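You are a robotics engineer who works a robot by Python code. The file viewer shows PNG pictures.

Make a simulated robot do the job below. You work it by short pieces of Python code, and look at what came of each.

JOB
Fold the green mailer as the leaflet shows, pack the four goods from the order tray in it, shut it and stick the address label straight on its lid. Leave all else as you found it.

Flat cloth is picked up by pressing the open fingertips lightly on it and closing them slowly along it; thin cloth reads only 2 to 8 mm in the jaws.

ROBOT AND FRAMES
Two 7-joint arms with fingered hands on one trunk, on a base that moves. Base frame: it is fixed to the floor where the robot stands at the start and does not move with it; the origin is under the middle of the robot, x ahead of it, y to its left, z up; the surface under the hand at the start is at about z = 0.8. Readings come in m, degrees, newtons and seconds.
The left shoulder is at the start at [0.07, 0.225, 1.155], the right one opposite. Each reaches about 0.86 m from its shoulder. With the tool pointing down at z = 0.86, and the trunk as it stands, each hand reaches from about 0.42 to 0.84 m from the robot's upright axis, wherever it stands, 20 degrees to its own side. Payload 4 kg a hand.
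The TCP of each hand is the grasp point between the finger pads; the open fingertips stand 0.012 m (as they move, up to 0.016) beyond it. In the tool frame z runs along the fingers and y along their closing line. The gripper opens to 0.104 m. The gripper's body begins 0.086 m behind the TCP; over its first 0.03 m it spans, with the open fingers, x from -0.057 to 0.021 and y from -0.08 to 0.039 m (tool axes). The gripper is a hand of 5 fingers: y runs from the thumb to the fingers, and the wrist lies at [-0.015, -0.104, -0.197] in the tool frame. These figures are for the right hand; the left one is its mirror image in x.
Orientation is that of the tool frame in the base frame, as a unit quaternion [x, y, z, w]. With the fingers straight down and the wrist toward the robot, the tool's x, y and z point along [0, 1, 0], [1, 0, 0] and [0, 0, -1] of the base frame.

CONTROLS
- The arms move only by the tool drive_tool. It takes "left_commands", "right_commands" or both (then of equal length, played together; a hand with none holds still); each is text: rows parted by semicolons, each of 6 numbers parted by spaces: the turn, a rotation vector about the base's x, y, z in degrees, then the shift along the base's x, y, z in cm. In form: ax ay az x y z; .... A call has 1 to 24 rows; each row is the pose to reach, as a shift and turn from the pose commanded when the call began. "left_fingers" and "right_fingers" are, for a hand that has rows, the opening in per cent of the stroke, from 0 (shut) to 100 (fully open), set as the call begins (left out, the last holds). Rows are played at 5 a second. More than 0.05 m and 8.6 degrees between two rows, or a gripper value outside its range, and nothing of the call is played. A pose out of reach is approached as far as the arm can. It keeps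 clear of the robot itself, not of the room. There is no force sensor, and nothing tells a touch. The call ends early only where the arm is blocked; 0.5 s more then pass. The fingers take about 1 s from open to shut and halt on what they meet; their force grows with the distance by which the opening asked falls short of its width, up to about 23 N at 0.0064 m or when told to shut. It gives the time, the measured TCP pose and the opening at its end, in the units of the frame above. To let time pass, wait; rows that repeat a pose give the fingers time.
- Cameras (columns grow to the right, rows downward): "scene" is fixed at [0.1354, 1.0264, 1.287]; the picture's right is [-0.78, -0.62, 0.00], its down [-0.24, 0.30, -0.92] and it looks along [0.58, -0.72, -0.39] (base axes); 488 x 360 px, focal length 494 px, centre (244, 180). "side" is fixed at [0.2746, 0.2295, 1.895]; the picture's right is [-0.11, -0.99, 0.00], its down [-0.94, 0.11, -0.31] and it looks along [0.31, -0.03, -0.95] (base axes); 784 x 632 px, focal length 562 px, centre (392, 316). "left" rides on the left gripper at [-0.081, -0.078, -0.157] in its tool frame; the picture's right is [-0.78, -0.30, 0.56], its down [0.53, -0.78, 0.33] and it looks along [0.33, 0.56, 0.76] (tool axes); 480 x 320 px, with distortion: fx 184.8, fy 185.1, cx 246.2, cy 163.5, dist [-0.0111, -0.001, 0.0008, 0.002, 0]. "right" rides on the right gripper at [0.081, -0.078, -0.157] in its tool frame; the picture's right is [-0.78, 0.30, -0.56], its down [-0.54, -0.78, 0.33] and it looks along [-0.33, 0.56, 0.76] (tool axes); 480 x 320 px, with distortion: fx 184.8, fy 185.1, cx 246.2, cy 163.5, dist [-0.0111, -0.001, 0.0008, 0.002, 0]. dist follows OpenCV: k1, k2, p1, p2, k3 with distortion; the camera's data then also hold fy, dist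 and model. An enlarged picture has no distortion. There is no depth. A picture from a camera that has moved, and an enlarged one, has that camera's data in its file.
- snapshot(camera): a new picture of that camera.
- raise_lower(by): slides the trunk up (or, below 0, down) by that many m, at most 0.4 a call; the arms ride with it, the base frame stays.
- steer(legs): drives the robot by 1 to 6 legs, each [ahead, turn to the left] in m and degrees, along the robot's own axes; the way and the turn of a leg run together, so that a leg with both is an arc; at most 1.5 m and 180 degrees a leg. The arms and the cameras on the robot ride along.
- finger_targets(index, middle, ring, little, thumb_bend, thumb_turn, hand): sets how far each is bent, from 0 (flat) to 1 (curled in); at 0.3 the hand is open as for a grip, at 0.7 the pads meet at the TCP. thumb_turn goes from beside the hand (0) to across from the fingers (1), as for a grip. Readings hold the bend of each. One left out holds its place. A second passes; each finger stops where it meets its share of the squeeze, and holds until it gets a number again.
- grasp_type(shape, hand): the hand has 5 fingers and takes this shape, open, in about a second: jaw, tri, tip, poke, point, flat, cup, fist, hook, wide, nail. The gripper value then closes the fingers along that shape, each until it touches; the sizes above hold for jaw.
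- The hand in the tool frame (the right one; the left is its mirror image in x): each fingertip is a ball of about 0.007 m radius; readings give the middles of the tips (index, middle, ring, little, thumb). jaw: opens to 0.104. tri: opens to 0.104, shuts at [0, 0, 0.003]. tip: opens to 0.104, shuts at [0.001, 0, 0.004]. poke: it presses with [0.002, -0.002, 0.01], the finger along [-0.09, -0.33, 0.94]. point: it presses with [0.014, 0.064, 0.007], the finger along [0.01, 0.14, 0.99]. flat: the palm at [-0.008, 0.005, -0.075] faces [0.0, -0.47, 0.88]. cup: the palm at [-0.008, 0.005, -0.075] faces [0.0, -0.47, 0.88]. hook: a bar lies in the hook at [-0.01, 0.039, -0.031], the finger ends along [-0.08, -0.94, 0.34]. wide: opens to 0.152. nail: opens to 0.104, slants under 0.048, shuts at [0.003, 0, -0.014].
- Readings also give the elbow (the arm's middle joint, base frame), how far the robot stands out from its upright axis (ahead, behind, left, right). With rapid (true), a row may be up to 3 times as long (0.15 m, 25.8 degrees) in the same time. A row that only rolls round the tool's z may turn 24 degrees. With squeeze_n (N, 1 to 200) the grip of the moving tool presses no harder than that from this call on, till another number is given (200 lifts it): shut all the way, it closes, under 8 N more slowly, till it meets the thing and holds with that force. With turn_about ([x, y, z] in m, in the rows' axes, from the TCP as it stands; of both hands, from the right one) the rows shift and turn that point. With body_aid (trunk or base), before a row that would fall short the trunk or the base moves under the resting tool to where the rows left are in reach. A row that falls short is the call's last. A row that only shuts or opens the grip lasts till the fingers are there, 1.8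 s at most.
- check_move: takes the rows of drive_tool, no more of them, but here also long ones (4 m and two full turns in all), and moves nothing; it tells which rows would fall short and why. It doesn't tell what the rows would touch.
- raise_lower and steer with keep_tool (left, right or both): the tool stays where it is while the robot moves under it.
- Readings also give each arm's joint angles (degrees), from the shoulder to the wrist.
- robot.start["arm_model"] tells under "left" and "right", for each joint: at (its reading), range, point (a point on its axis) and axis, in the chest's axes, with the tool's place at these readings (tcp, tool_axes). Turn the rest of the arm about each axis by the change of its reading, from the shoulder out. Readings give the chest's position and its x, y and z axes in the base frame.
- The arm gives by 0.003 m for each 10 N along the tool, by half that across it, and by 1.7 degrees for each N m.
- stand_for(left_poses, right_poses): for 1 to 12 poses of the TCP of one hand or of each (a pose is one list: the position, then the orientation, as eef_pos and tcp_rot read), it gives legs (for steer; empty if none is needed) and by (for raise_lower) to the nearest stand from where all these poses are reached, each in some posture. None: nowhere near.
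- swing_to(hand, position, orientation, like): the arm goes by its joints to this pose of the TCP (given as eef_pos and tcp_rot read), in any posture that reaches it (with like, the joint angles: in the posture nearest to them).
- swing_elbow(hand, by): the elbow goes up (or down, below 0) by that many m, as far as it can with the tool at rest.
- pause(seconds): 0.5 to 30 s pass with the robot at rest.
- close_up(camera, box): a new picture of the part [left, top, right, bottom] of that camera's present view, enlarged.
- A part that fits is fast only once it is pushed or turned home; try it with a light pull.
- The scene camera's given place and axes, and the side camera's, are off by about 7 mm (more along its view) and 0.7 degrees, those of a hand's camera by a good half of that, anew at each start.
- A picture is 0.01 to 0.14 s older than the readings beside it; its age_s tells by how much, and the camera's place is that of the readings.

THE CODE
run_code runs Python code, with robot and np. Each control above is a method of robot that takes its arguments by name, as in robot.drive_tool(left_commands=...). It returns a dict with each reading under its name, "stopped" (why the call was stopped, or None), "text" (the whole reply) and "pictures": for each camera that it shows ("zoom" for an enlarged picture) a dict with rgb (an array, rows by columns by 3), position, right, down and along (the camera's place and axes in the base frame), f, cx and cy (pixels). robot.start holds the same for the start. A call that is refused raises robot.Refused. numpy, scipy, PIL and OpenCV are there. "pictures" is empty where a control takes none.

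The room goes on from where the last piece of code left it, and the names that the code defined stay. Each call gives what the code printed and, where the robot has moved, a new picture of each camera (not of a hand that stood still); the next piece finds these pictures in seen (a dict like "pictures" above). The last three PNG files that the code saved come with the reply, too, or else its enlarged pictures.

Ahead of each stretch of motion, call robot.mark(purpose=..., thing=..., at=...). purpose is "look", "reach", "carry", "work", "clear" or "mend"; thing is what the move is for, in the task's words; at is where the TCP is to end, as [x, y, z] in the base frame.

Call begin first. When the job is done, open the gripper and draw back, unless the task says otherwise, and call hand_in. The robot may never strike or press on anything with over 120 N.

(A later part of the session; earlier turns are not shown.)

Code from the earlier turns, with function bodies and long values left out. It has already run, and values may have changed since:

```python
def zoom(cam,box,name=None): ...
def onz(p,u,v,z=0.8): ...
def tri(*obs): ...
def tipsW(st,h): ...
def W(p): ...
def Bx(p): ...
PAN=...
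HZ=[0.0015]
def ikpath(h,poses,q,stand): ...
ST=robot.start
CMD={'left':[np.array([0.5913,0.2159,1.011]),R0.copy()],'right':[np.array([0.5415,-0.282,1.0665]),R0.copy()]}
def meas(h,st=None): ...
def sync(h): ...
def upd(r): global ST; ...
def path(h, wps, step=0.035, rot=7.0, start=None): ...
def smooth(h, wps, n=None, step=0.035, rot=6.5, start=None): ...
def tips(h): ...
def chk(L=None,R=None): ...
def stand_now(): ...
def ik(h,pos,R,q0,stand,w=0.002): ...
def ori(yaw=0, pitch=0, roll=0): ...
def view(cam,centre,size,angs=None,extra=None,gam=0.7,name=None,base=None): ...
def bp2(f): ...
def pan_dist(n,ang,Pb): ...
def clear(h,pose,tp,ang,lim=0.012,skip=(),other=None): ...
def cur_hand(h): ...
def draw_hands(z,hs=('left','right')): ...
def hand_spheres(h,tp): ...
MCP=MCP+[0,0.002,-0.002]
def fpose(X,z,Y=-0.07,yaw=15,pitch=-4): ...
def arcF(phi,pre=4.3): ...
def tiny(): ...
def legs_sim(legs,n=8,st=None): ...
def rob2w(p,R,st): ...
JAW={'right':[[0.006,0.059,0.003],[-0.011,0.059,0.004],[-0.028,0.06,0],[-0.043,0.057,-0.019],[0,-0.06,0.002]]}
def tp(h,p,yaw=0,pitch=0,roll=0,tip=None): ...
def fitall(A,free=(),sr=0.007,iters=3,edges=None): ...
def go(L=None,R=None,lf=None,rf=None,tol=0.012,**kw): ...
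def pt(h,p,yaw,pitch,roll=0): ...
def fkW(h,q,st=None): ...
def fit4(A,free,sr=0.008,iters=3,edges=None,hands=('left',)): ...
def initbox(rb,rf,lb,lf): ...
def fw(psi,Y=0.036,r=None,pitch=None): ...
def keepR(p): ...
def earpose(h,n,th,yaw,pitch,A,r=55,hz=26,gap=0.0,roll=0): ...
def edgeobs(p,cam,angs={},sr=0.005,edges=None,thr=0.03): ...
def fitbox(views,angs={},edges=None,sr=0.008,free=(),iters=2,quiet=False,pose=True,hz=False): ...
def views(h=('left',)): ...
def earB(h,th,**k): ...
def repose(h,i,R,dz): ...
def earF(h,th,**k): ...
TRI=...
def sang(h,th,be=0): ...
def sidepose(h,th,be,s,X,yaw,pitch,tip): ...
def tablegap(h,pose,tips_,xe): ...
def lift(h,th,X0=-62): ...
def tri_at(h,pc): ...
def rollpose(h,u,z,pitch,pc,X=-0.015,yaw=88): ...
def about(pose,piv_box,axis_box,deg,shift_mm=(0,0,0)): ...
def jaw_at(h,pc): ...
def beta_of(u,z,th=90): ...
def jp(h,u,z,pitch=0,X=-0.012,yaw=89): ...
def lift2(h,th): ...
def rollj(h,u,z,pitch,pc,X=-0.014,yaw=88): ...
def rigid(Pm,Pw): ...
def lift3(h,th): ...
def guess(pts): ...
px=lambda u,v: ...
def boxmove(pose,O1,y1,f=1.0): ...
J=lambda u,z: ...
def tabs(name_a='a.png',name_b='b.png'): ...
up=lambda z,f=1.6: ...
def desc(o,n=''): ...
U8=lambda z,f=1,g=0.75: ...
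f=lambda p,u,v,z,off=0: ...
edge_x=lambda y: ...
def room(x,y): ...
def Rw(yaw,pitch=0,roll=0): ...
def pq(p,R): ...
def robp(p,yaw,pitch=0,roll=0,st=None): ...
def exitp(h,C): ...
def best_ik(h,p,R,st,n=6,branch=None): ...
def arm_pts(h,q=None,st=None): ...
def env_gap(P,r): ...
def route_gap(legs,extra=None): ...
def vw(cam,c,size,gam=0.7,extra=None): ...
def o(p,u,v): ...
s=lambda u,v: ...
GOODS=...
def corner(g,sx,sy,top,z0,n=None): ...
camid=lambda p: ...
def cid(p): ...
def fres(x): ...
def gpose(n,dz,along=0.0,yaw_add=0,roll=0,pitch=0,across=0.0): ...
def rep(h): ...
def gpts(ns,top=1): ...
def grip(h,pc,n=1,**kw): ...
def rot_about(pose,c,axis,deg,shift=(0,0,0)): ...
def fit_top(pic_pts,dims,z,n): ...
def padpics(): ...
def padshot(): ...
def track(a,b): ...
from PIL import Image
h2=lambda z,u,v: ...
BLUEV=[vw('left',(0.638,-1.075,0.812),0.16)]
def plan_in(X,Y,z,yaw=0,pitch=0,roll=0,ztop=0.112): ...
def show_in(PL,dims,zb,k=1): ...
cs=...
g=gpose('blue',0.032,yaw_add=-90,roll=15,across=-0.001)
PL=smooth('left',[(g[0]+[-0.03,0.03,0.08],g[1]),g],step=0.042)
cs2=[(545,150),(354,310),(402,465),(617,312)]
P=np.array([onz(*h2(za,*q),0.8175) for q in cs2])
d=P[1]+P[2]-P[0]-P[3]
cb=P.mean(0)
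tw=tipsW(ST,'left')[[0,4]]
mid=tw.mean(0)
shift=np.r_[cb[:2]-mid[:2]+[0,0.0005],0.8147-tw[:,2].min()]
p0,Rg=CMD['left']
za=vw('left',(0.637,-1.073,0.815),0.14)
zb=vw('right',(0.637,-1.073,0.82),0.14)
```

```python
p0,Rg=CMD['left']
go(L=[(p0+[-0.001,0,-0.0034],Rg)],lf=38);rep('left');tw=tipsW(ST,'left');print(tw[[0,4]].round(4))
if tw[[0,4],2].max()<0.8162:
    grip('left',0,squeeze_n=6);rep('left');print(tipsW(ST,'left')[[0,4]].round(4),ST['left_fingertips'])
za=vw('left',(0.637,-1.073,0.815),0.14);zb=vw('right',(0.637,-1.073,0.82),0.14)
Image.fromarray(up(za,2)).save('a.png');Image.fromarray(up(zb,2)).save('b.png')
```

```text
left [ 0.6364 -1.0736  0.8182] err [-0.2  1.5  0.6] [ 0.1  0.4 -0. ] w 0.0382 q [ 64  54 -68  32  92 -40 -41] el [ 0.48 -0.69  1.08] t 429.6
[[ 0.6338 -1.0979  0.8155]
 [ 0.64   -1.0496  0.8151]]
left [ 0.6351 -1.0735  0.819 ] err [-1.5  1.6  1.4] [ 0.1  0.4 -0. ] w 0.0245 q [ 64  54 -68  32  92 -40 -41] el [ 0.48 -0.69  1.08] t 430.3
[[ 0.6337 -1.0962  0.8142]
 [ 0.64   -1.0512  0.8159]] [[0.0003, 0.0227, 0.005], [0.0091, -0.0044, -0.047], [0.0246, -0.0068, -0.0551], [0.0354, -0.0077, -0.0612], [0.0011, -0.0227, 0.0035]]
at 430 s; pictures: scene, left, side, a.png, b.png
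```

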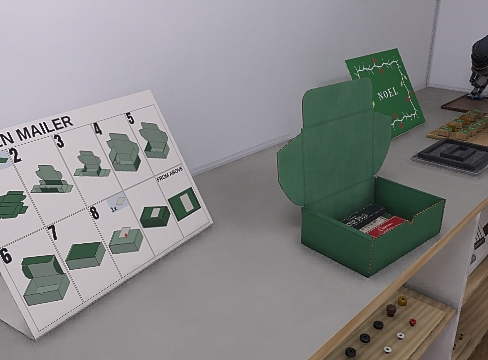

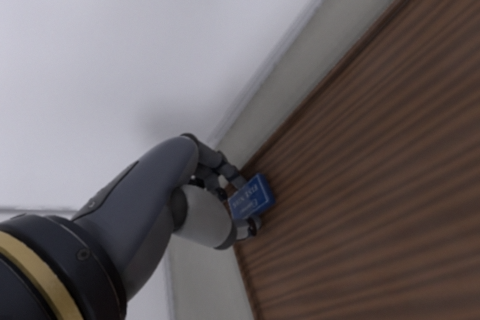

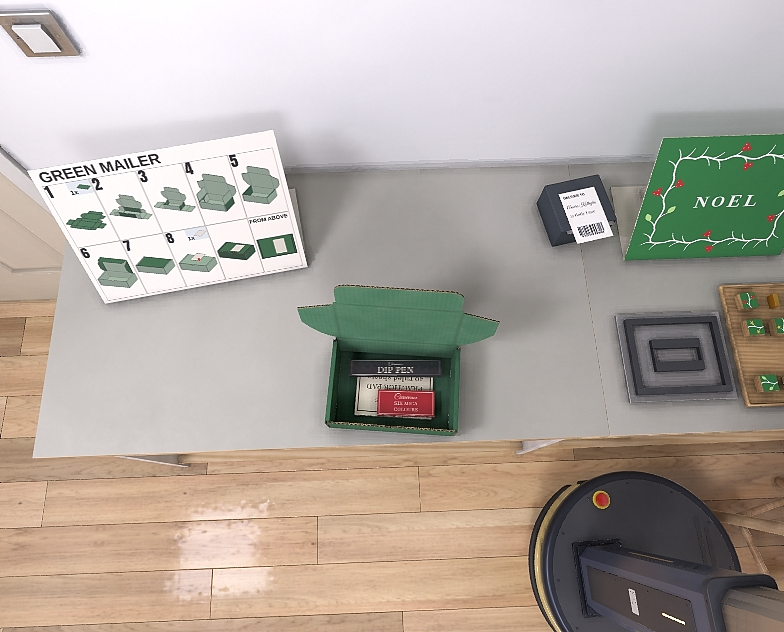

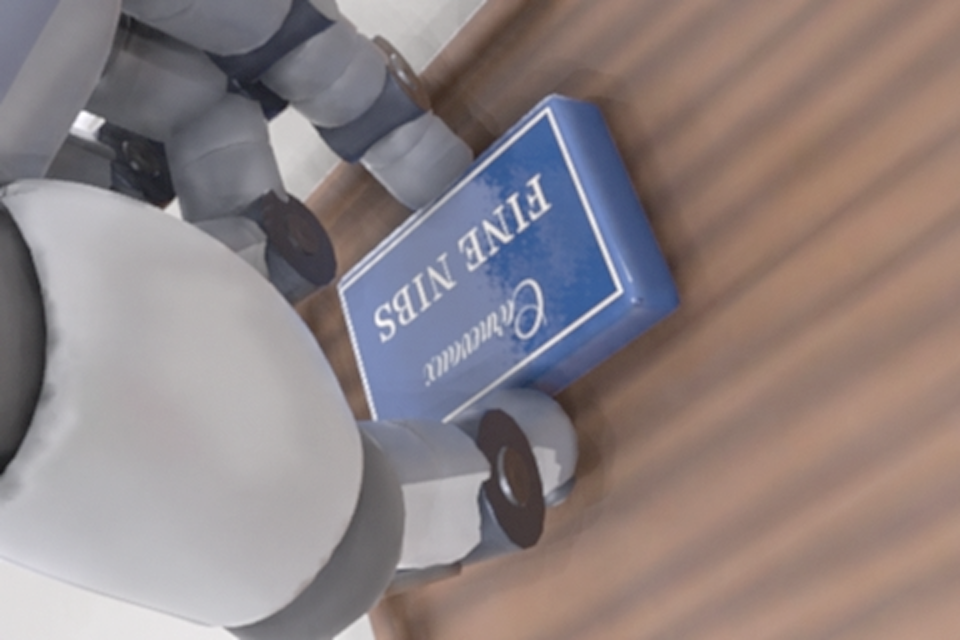

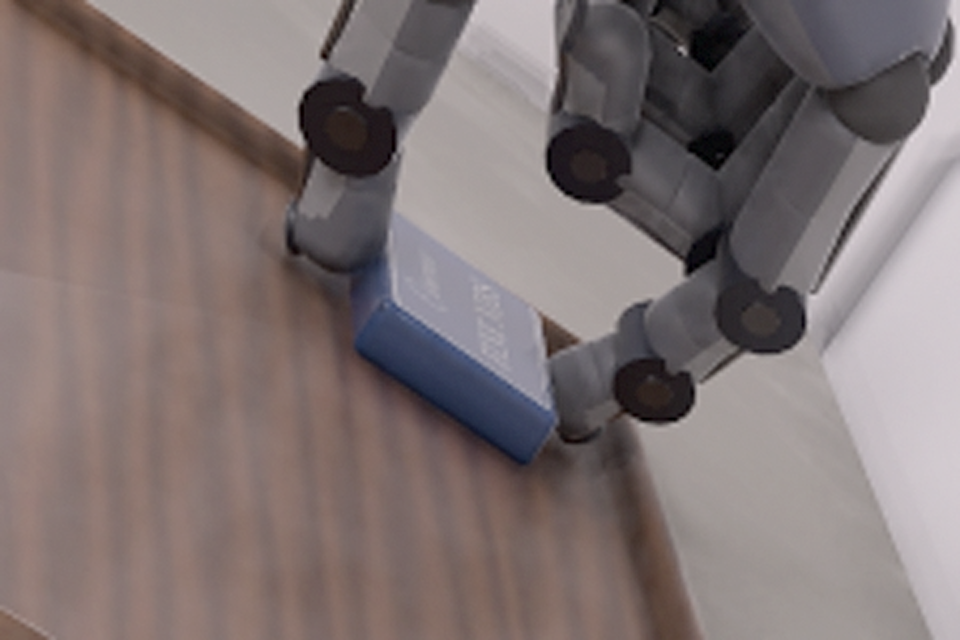

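```python
pa=zoom('left',[200,150,320,250])
p0,R0_=CMD['left']
robot.mark(purpose="carry",thing="blue box of nibs",at=list(W((-0.02,0.06,0.024))))
PL=path('left',[(p0+[0,0,0.012],R0_,0.006),(p0+[-0.004,0.004,0.032],R0_,0.011)])
ok=go(L=PL);rep('left');print(ST['left_fingertips'])
pb=zoom('left',[200,150,320,250]);zd=vw('right',(0.635,-1.07,0.845),0.14)
Image.fromarray(np.hstack([U8(pa),U8(pb)])).save('a.png');Image.fromarray(up(zd,2)).save('b.png')
```

```text
left [ 0.6336 -1.0704  0.8488] err [ 1.   0.7 -0.8] [ 0.1  0.3 -0.1] w 0.0302 q [ 68  59 -74  41  91 -41 -33] el [ 0.5  -0.68  1.1 ] t 431.6
[[0.0011, 0.0226, 0.0045], [0.0087, -0.0028, -0.0538], [0.0246, -0.0059, -0.0611], [0.0352, -0.0068, -0.0671], [-0.0001, -0.0226, 0.0031]]
at 432 s; pictures: scene, left, side, a.png, b.png
```

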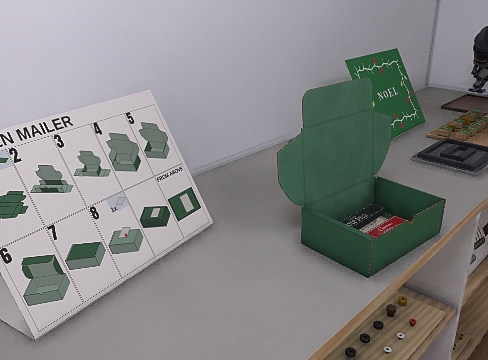

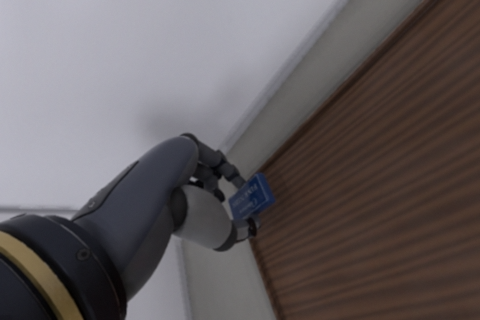

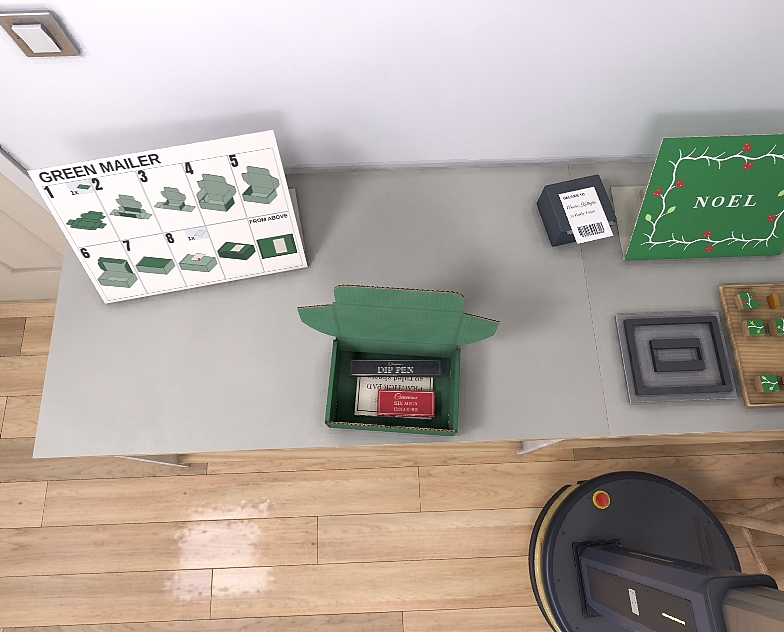

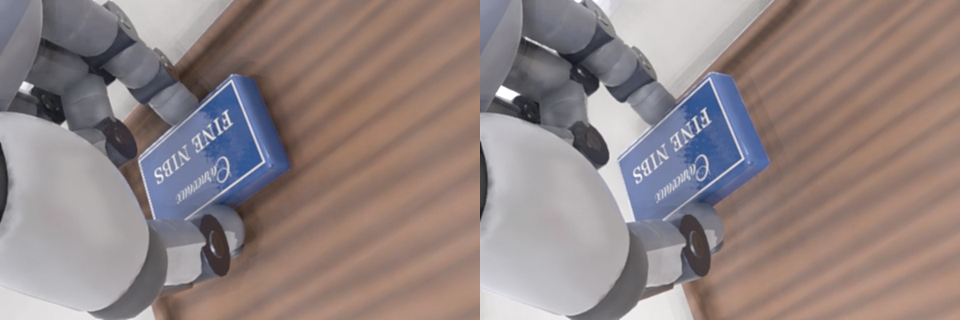

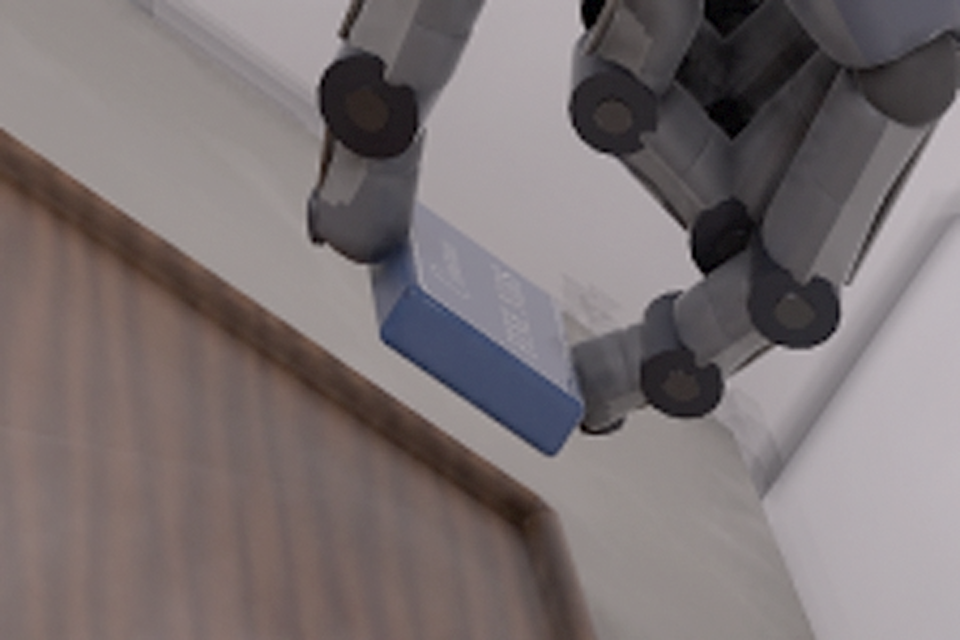

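```python
x0,y0,h0=ST['robot x, y, heading'];cz_=ST['chest position'][2]
tgt=(W((-0.018,0.060,0.024)),ori(0,0,15))
for hd in (-12,-6,0,6,12):
    q,e,el,mg=best_ik('left',*tgt,(x0,y0,hd,cz_),n=3,branch=-1);print(hd,q.round(),round(e,4),el.round(2),round(mg))
for p_,yw in (((0.38,0.40,0.92),-5),((0.38,0.40,0.92),10),((0.40,0.38,0.92),10),((0.42,0.36,0.92),10)):
    q,e,el,mg=ik('left',*robp(p_,yw,0,15),ST['left_joint angles'],stand_now());print(p_,yw,robp(p_,yw)[0].round(3),q.round(),round(e,4),el.round(2),round(mg),[robp(p_,yw,st=(x0,y0,hd,cz_))[0][:2].round(2) for hd in (-6,0,6)])
```

```text
-12 [-18.  47.  58.  74.  61. -70. -55.] 0.0 [0.13 0.05 0.96] 45
-6 [-15.  54.  42.  74.  66. -63. -50.] 0.0 [0.1  0.08 0.98] 51
0 [ -7.  61.  22.  73.  72. -56. -45.] 0.0 [0.08 0.11 1.01] 59
6 [ 12.  66.  -5.  70.  76. -51. -41.] 0.0 [0.07 0.12 1.03] 64
12 [ 44.  68. -50.  66.  87. -42. -39.] 0.0 [0.07 0.14 1.07] 64
(0.38, 0.4, 0.92) -5 [ 0.395 -0.81   0.92 ] [ 53. 102. -69. 140.  44. -56.  48.] 0.0 [ 0.56 -0.47  1.2 ] 4 [array([ 0.43, -0.05]), array([ 0.39, -0.01]), array([0.35, 0.03])]
(0.38, 0.4, 0.92) 10 [ 0.395 -0.81   0.92 ] [ 48.  96. -62. 141.  41. -72.  63.] 0.0 [ 0.56 -0.5   1.18] 3 [array([ 0.43, -0.05]), array([ 0.39, -0.01]), array([0.35, 0.03])]
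(0.4, 0.38, 0.92) 10 [ 0.374 -0.829  0.92 ] [ 53.  88. -64. 140.  41. -79.  63.] 0.0 [ 0.56 -0.53  1.15] 4 [array([ 0.45, -0.08]), array([ 0.41, -0.03]), array([0.37, 0.01])]
(0.42, 0.36, 0.92) 10 [ 0.353 -0.848  0.92 ] [ 61.  82. -71. 137.  41. -84.  64.] 0.0 [ 0.55 -0.57  1.14] 7 [array([ 0.47, -0.1 ]), array([ 0.43, -0.05]), array([ 0.39, -0.01])]
at 432 s; pictures: none, as the robot has not moved
```

```python
car=robp((0.44,0.41,0.915),0,0,13)
PL=smooth('left',[(CMD['left'][0]+[-0.03,0.03,0.06],CMD['left'][1]),car],step=0.04)
print(ikpath('left',PL[::3]+[car],ST['left_joint angles'],stand_now())[-1]);chk(L=PL)
ok=go(L=PL);rep('left');print(ST['left_fingertips'])
route_gap([[0,89]])
pc_=zoom('left',[200,150,320,250]);Image.fromarray(np.hstack([U8(pb),U8(pc_)])).save('a.png')
za=vw('left',(0.54,-0.978,0.81),0.45,extra=gpts(['tray']));Image.fromarray(up(za,2)).save('b.png')
```

```text
(array([ 34.,  91., -45., 129.,  47., -61.,  47.]), np.float64(0.0), array([ 0.56, -0.52,  1.17]), 15)
every row is in reach
left fingertips at the last pose, as now bent (base frame): [[0.403, -0.892, 0.912], [0.399, -0.866, 0.971], [0.413, -0.864, 0.981], [0.423, -0.863, 0.989], [0.404, -0.846, 0.913]]
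left [ 0.3974 -0.872   0.9164] err [-4.5 -2.1  1.4] [-0.2  0.1  0.4] w 0.0282 q [ 65  90 -76 129  47 -63  47] el [ 0.56 -0.53  1.16] t 434.0
[[0.0002, 0.0222, 0.0042], [0.0089, -0.0025, -0.0573], [0.0252, -0.0041, -0.0647], [0.0366, -0.0059, -0.0704], [0.0, -0.022, 0.0034]]
{'l:mailer': 0.037, 'l:things': 0.06, 'l:noel': 0.046, 'l:wall': 0.244, 'r:mailer': 0.634, 'r:things': 0.088, 'r:noel': 0.184, 'r:wall': 0.122} base room [0.314 0.313] end [ 0.012 -0.412 -3.6  ]
at 434 s; pictures: scene, left, side, a.png, b.png
```

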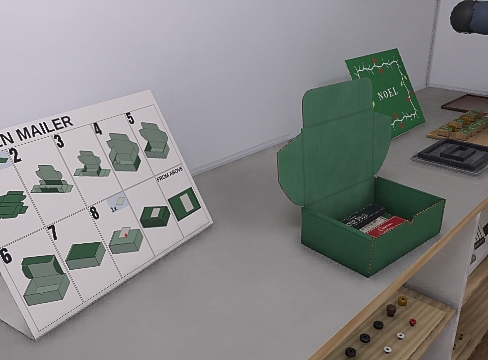

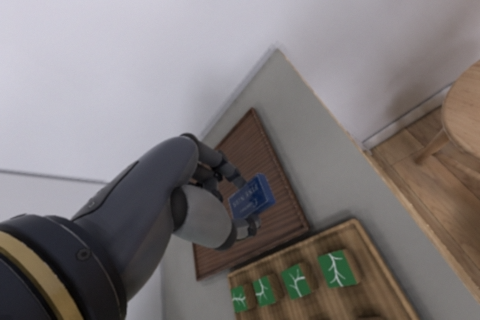

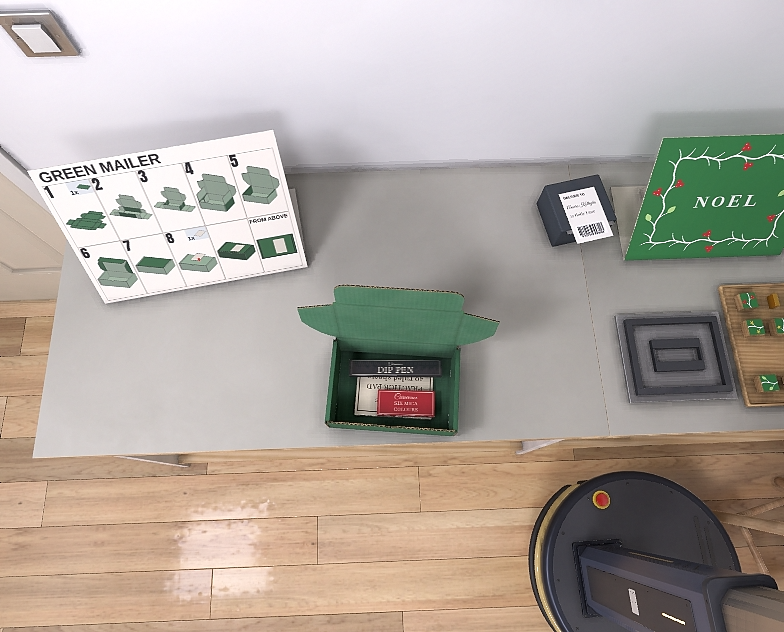

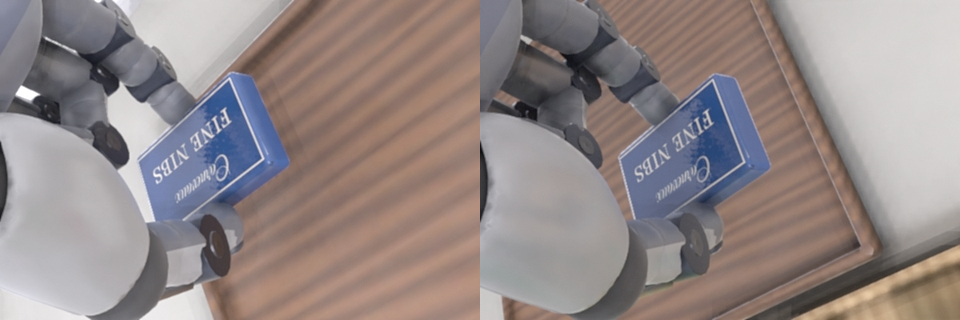

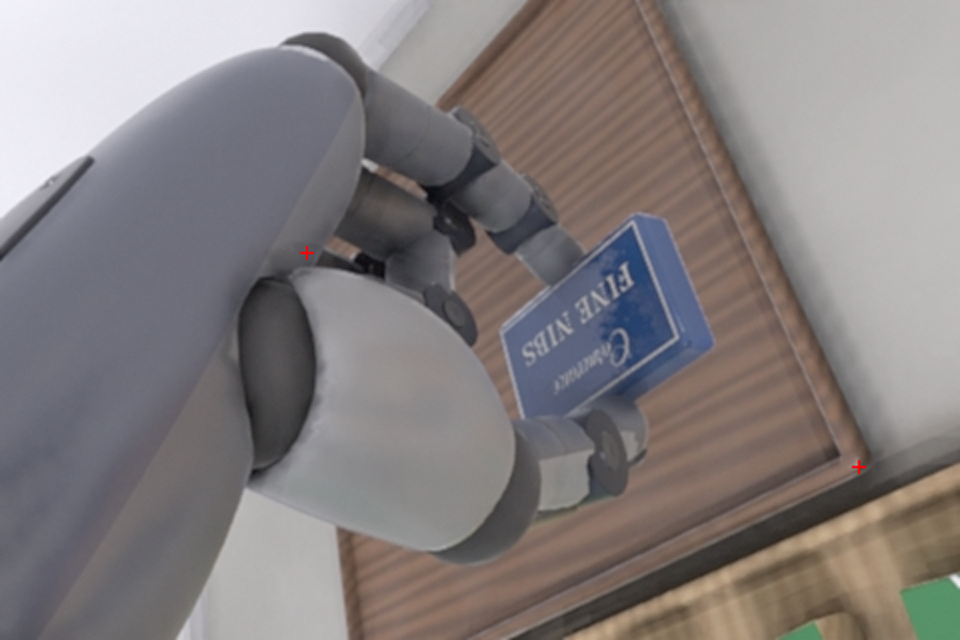

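```python
route_gap([[0,84]])
r=upd(robot.steer(legs=[[0,84]]));sync('left');sync('right')
print(ST['robot x, y, heading'],room(*ST['robot x, y, heading'][:2]));rep('left');print(ST['left_fingertips'])
pd_=zoom('left',[200,150,320,250]);Image.fromarray(np.hstack([U8(pc_),U8(pd_)])).save('a.png')
z2=view('side',(0,0,0.04),0.3)
RED_IN=Bx(np.array([onz(z2,u,v,0.8255) for (u,v) in [(311,319),(594,325),(592,451),(307,445)]]));print((RED_IN*1e3).round(1))
PEN_IN=Bx(np.array([onz(z2,u,v,0.8287) for (u,v) in [(172,172),(628,173),(629,251),(171,249)]]));print((PEN_IN*1e3).round(1))
print(Bx(np.array([onz(z2,u,v,0.8115) for (u,v) in [(198,442),(211,260),(577,464)]]))*1e3)
zz=vw('side',meas('left')[0],0.2);Image.fromarray(zz['im']).save('b.png')
```

```text
{'l:mailer': 0.066, 'l:things': 0.06, 'l:noel': 0.046, 'l:wall': 0.244, 'r:mailer': 0.675, 'r:things': 0.088, 'r:noel': 0.206, 'r:wall': 0.12} base room [0.314 0.313] end [ 0.012 -0.412 -8.6  ]
[0.0121, -0.4115, -9.9] (0.313, 0.313)
left [ 0.5174 -0.0878  0.9166] err [0. 0. 0.] [0. 0. 0.] w 0.0283 q [ 65  90 -76 129  47 -62  47] el [0.19 0.12 1.16] t 437.8
[[-0.0002, 0.0229, 0.0038], [0.0086, -0.0038, -0.0539], [0.0248, -0.0061, -0.0613], [0.0367, -0.0071, -0.068], [0.0, -0.022, 0.0034]]
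[[ -0.8  31.1  25. ]
 [  4.7 -78.9  25. ]
 [-44.1 -80.5  25. ]
 [-49.6  28.8  25. ]]
[[ 53.   90.3  28.2]
 [ 65.4 -89.2  28.2]
 [ 34.2 -91.   28.2]
 [ 22.2  87.8  28.2]]
[[-49.5165  71.6789  11.    ]
 [ 22.4326  73.1219  11.    ]
 [-47.4957 -75.8187  11.    ]]
at 438 s; pictures: scene, right, left, side, a.png, b.png
```

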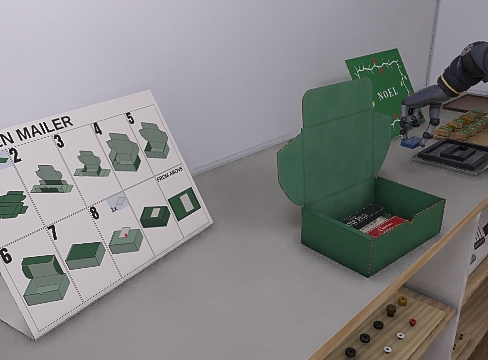

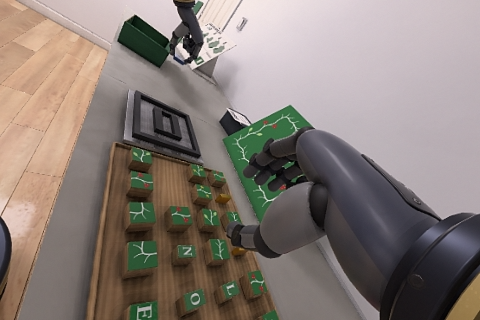

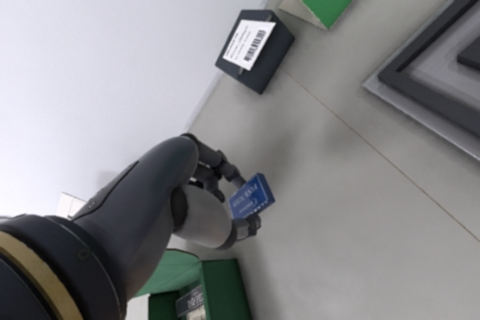

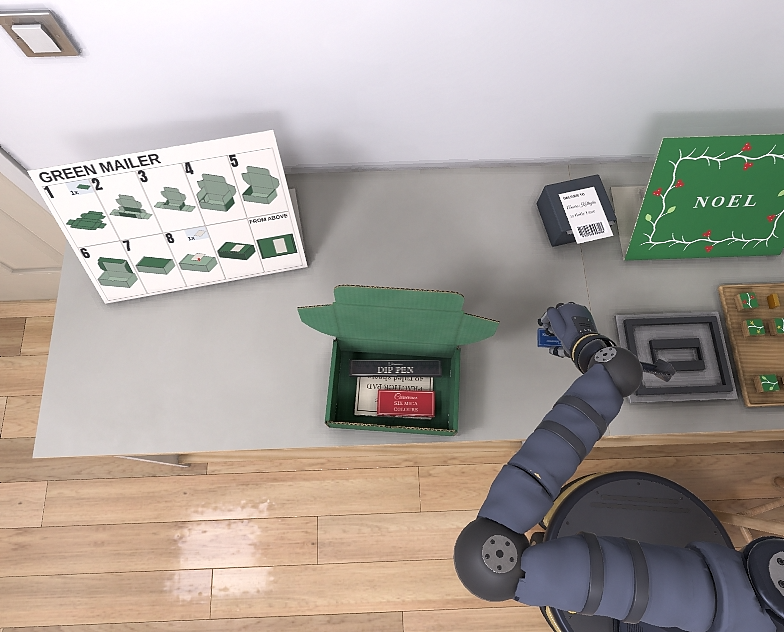

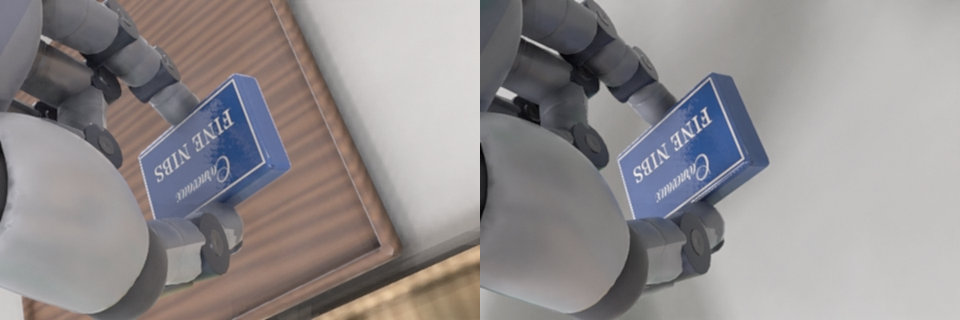

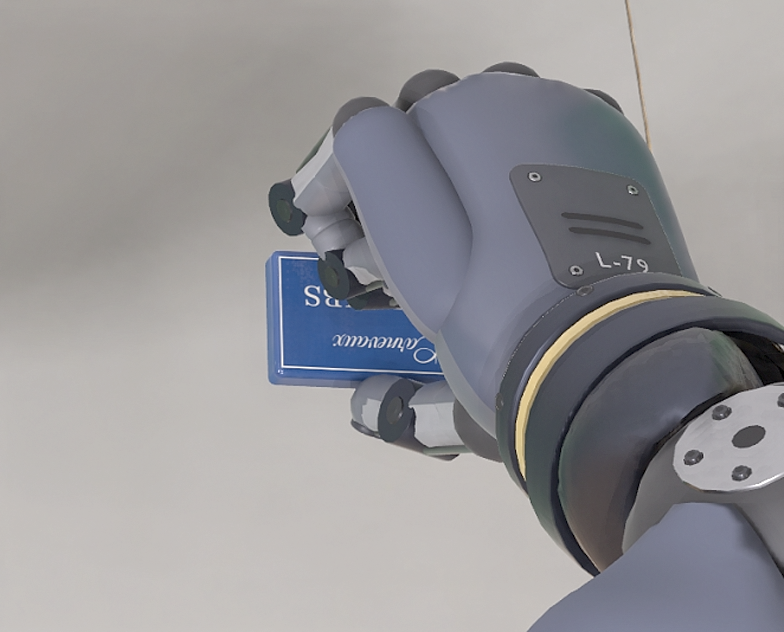

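```python
LBL_L2=vw('left',(0.77,-0.24,0.87),0.2)
Rb=ori(2,0,15);low=W((-0.021,0.061,0.0245))
PL=smooth('left',[(W((-0.01,-0.23,0.128)),ori(2,0,14)),(W((-0.035,-0.10,0.135)),Rb),(W((-0.02,0.055,0.14)),Rb),(W((-0.02,0.06,0.105)),Rb)],step=0.038,rot=6.0)
PL+=path('left',[(W((-0.021,0.061,0.05)),Rb,0.024),(low+[0,0,0.006],Rb,0.01),(low,Rb,0.007)],start=PL[-1])
show_in(PL,(0.056,0.034),0.012);chk(L=PL);print(len(PL))
print(ikpath('left',PL[::4]+[PL[-1]],ST['left_joint angles'],stand_now()))
```

```text
[  78. -272.  118.] wR 76 | 
[  57. -256.  121.] wR 61 | 
[  37. -233.  124.] wR 52 | 
[  18. -203.  126.] wR 55 | 
[   2. -168.  129.] sR 48 | 
[  -9. -129.  131.] sR 40 | 
[-17. -89. 132.] sR 33 | 
[-21. -50. 131.] iR 51 | 
[-22. -15. 130.] F 50 | 
[-22.  15. 126.] F 48 | 
[-21.  42. 120.] F 45 | 
[-20.  60. 105.] iL 31 | 
[-20.  60.  87.] iL 21 | 
[-21.  61.  68.] iL 20 | F/f4:13 F/t4:13
[-21.  61.  50.] iL 20 | F/f4:12 F/t4:13
[-21.  61.  40.] floor 18 | F/f4:11 F/thenar:12 F/t4:14
[-21.  61.  30.] floor 9 | F/thenar:8 F/f4:11 F/t4:14
[-21.  61.  24.] floor 3 | F/thenar:8 floor/t0:11 floor/t4:11 F/f4:11 iL/f3:15 F/t4:15
every row is in reach
left fingertips at the last pose, as now bent (base frame): [[0.483, 0.273, 0.822], [0.455, 0.271, 0.88], [0.455, 0.285, 0.891], [0.455, 0.294, 0.901], [0.438, 0.28, 0.823]]
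18
[(array([ 50.,  96., -62., 132.,  48., -59.,  48.]), np.float64(0.0), array([0.17, 0.12, 1.18]), 12), (array([ 54., 118., -75., 128.,  58., -36.,  31.]), np.float64(0.0), array([0.06, 0.11, 1.25]), 16), (array([ 68., 118., -86., 101.,  95., -33., -20.]), np.float64(0.0), array([0.05, 0.12, 1.22]), 29), (array([ 78., 109., -98.,  80., 111., -33., -43.]), np.float64(0.0), array([0.09, 0.13, 1.18]), 38), (array([  79.,  105., -109.,   76.,  121.,  -24.,  -51.]), np.float64(0.0), array([0.11, 0.13, 1.17]), 38), (array([  79.,  105., -111.,   76.,  122.,  -23.,  -53.]), np.float64(0.0), array([0.11, 0.13, 1.17]), 36)]
at 438 s; pictures: scene, side, 1586_zoom.png
```

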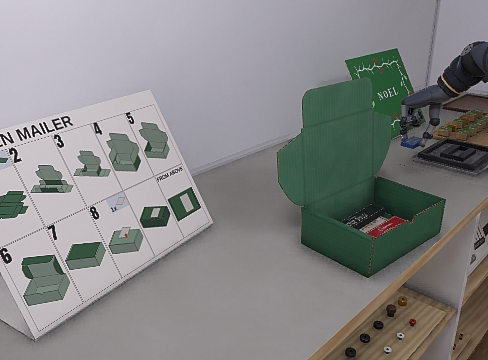

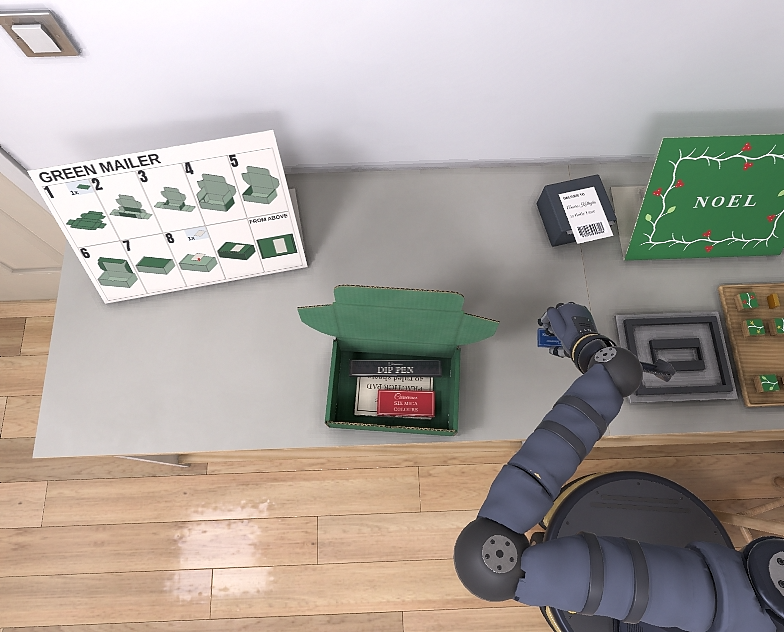

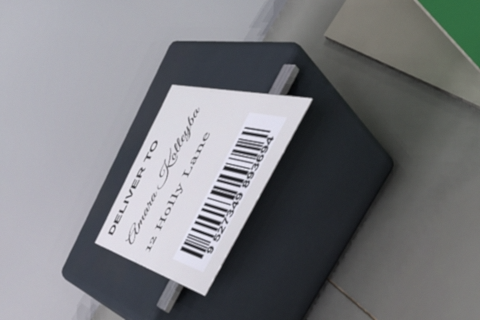

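```python
ok=go(L=PL[:-2]);rep('left');print(tips('left'))
z=view('left',(-0.02,0.05,0.02),0.2);z2=view('side',(0,0.03,0.04),0.25)
Image.fromarray(up(z,2)).save('a.png');Image.fromarray(z2['im']).save('b.png')
```

```text
left [0.4605 0.276  0.8423] err [-0.3  1.7  1.6] [-0.1  0.   0. ] w 0.0286 q [  72  105 -104   76  124  -24  -53] el [0.11 0.13 1.18] t 442.1
[[  1.3  64.2  38.1]
 [-24.4  56.4  96.1]
 [-27.9  70.6 107.4]
 [-29.   80.3 116.1]
 [-43.6  62.7  38.5]]
at 442 s; pictures: scene, left, side, a.png, b.png
```

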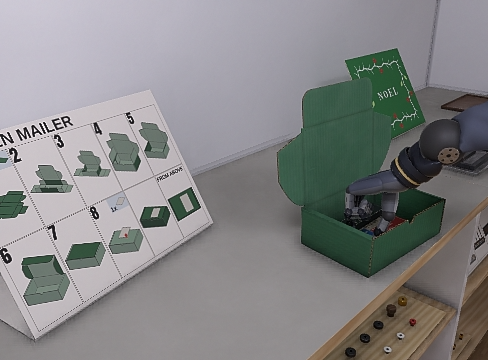

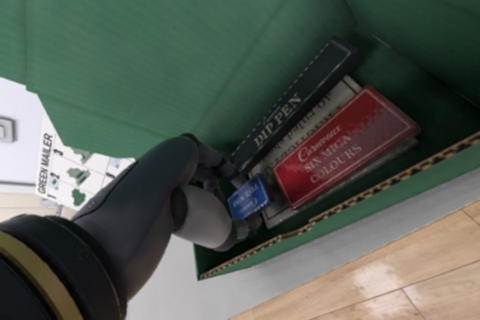

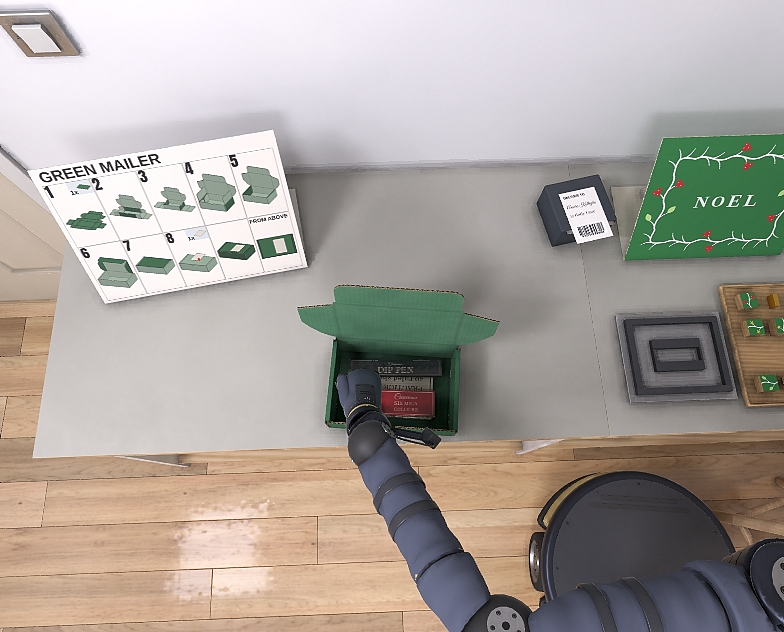

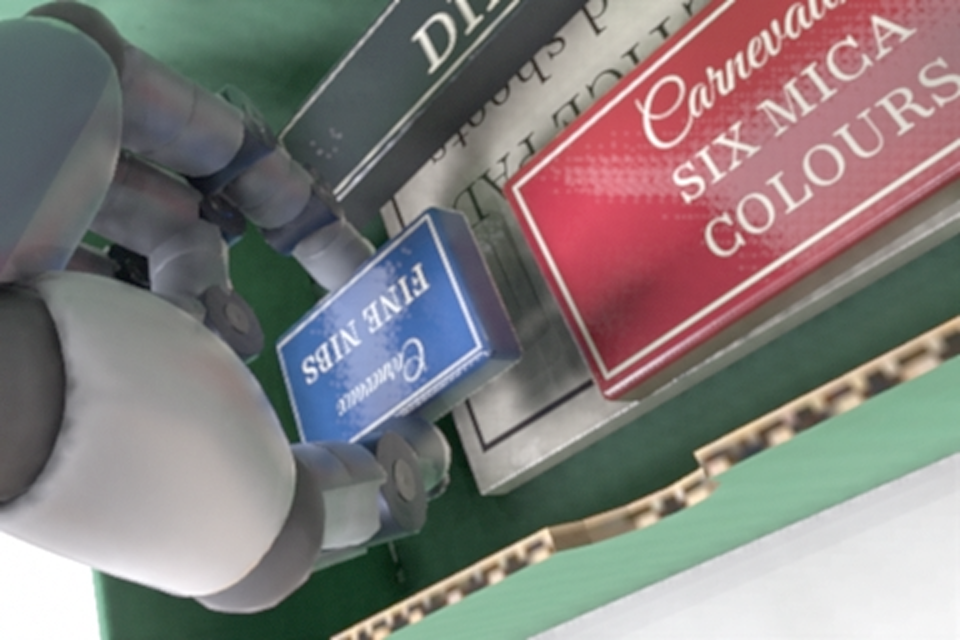

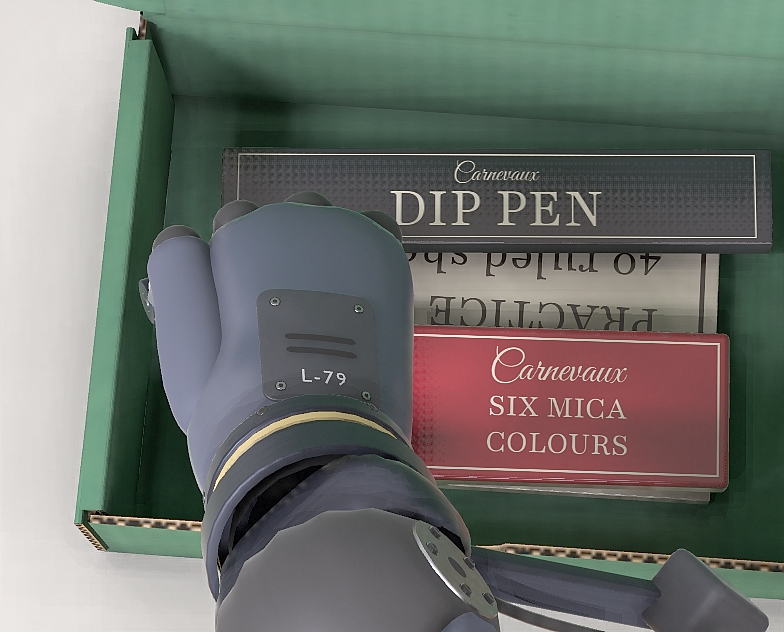

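```python
low=W((-0.021,0.0585,0.0232))
go(L=[(low+[0,0,0.007],Rb),(low,Rb)]);print(tips('left')[[0,4]])
robot.mark(purpose="clear",thing="blue box of nibs",at=list(W((-0.02,0.05,0.14))))
grip('left',40);print(tips('left')[[0,4]],ST['left_width'])
z=view('left',(-0.02,0.05,0.02),0.2);Image.fromarray(up(z,2)).save('a.png');tiny()
```

```text
[[  0.3  61.4  21.8]
 [-44.6  59.9  22.2]]
[[  5.2  62.2  22.3]
 [-51.8  59.   21.9]] 0.0407
at 444 s; pictures: scene, left, side, a.png
```

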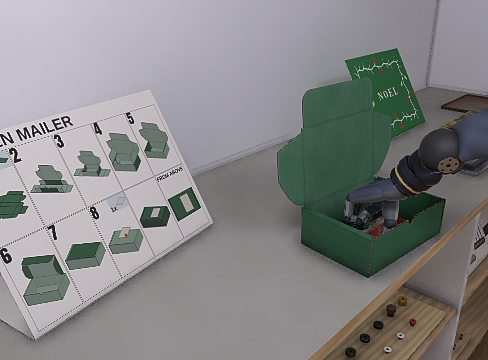

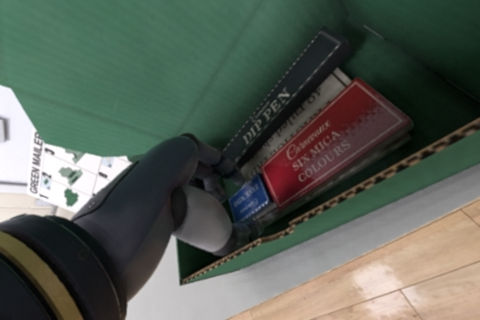

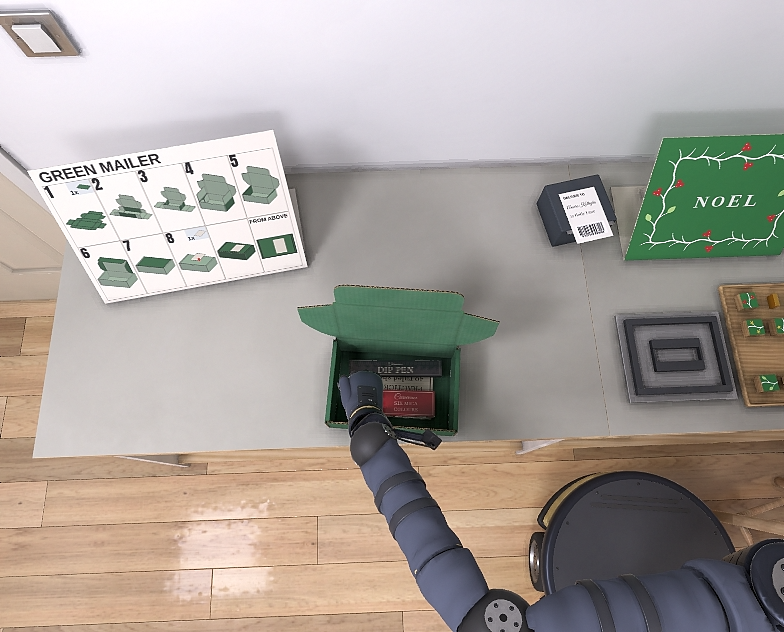

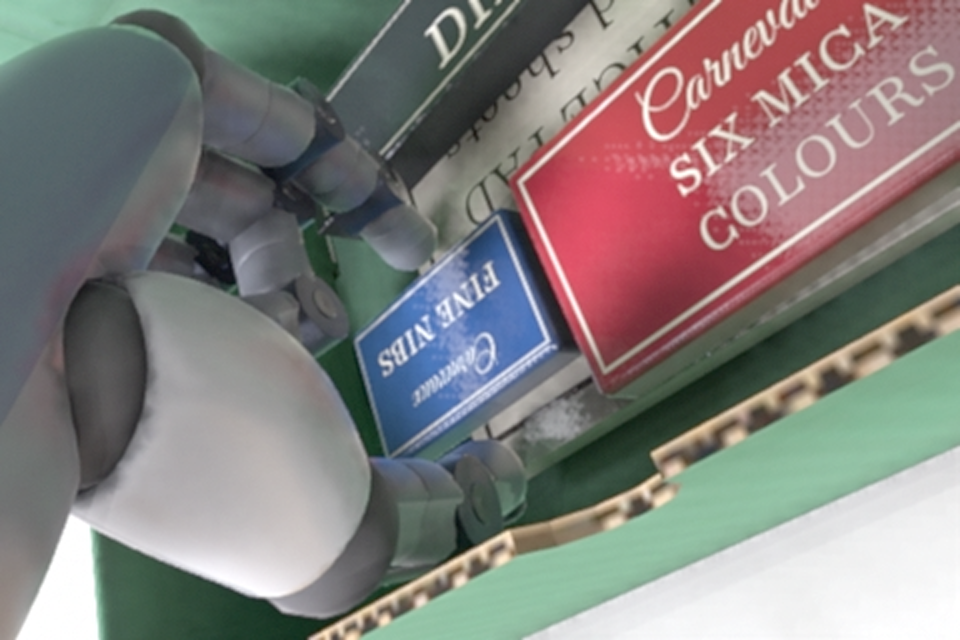

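```python
for n,v in PAN.items(): print(n,v)
print(HZ,MCP,JAW,TRI)
zl=zoom('side',[55,215,200,305]);Image.fromarray(U8(zl)).save('a.png')
zl=zoom('scene',[5,225,135,325]);Image.fromarray(U8(zl,2)).save('b.png')
zl=zoom('side',[175,195,305,290]);Image.fromarray(U8(zl)).save('c.png')
```

```text
floor (None, None, None, [(-78, -117.5), (78, -117.5), (78, 117.5), (-78, 117.5)])
F ('floor', (-78, 0), (0, 1, 0), [(-78, -115.4), (-78, 115.4), (-149.5, 115.4), (-149.5, -115.4)])
B ('floor', (78, 0), (0, -1, 0), [(78, -115.4), (78, 115.4), (149.5, 115.4), (149.5, -115.4)])
lid ('B', (149.5, 0), (0, -1, 0), [(149.5, -107.8), (149.5, 107.8), (299.7, 107.8), (299.7, -107.8)])
tuck ('lid', (299, 0), (0, -1, 0), [(299, -102.5), (299, 102.5), (350, 102.5), (362, 97), (366, 85), (366, -85), (362, -97), (350, -102.5)])
oL ('floor', (0, 117.5), (1, 0, 0), [(-77.8, 117.5), (77.8, 117.5), (77.8, 191.5), (-77.8, 191.5)])
sL ('oL', (0, 191.5), (1, 0, 0), [(-74, 191.5), (74, 191.5), (74, 194.5), (-74, 194.5)])
iL ('sL', (0, 194.5), (1, 0, 0), [(-74, 194.5), (74, 194.5), (70.7, 266.3), (-70.7, 266.3)])
eFL ('F', (0, 114.7), (1, 0, 0), [(-80, 114.7), (-80, 184), (-83, 187.4), (-131.6, 187.4), (-144, 164), (-148, 114.7)])
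eBL ('B', (0, 114.7), (1, 0, 0), [(80, 114.7), (80, 184), (83, 187.4), (131.6, 187.4), (144, 164), (148, 114.7)])
wL ('lid', (0, 107.3), (1, 0, 0), [(152, 107.3), (154, 119), (163, 133), (187, 154), (215.4, 171), (270.6, 171), (292, 107.3)])
oR ('floor', (0, -117.5), (-1, 0, 0), [(-77.8, -117.5), (77.8, -117.5), (77.8, -191.5), (-77.8, -191.5)])
sR ('oR', (0, -191.5), (-1, 0, 0), [(-74, -191.5), (74, -191.5), (74, -194.5), (-74, -194.5)])
iR ('sR', (0, -194.5), (-1, 0, 0), [(-74, -194.5), (74, -194.5), (70.7, -269.5), (-70.7, -269.5)])
eFR ('F', (0, -114.7), (-1, 0, 0), [(-80, -114.7), (-80, -184), (-83, -187.4), (-131.6, -187.4), (-144, -164), (-148, -114.7)])
eBR ('B', (0, -114.7), (-1, 0, 0), [(80, -114.7), (80, -184), (83, -187.4), (131.6, -187.4), (144, -164), (148, -114.7)])
wR ('lid', (0, -107.3), (-1, 0, 0), [(152, -107.3), (154, -119), (163, -133), (187, -154), (215.4, -171), (270.6, -171), (292, -107.3)])
[0.003] [[ 0.009  0.026 -0.066]
 [-0.01   0.03  -0.071]
 [-0.028  0.027 -0.072]
 [-0.045  0.02  -0.074]] {'right': [[0.006, 0.059, 0.003], [-0.011, 0.059, 0.004], [-0.028, 0.06, 0], [-0.043, 0.057, -0.019], [0, -0.06, 0.002]], 'left': [[-0.006, 0.059, 0.003], [0.011, 0.059, 0.004], [0.028, 0.06, 0], [0.043, 0.057, -0.019], [0, -0.06, 0.002]]} {'left': array([[-0.0087,  0.0585,  0.003 ],
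       [ 0.0092,  0.058 ,  0.004 ],
       [ 0.025 , -0.01  , -0.058 ],
       [ 0.0363, -0.0086, -0.063 ],
       [-0.0003, -0.059 ,  0.0025]]), 'right': array([[ 0.0087,  0.0585,  0.003 ],
       [-0.0092,  0.058 ,  0.004 ],
       [-0.025 , -0.01  , -0.058 ],
       [-0.0363, -0.0086, -0.063 ],
       [ 0.0003, -0.059 ,  0.0025]])}
at 444 s; pictures: a.png, b.png, c.png
```

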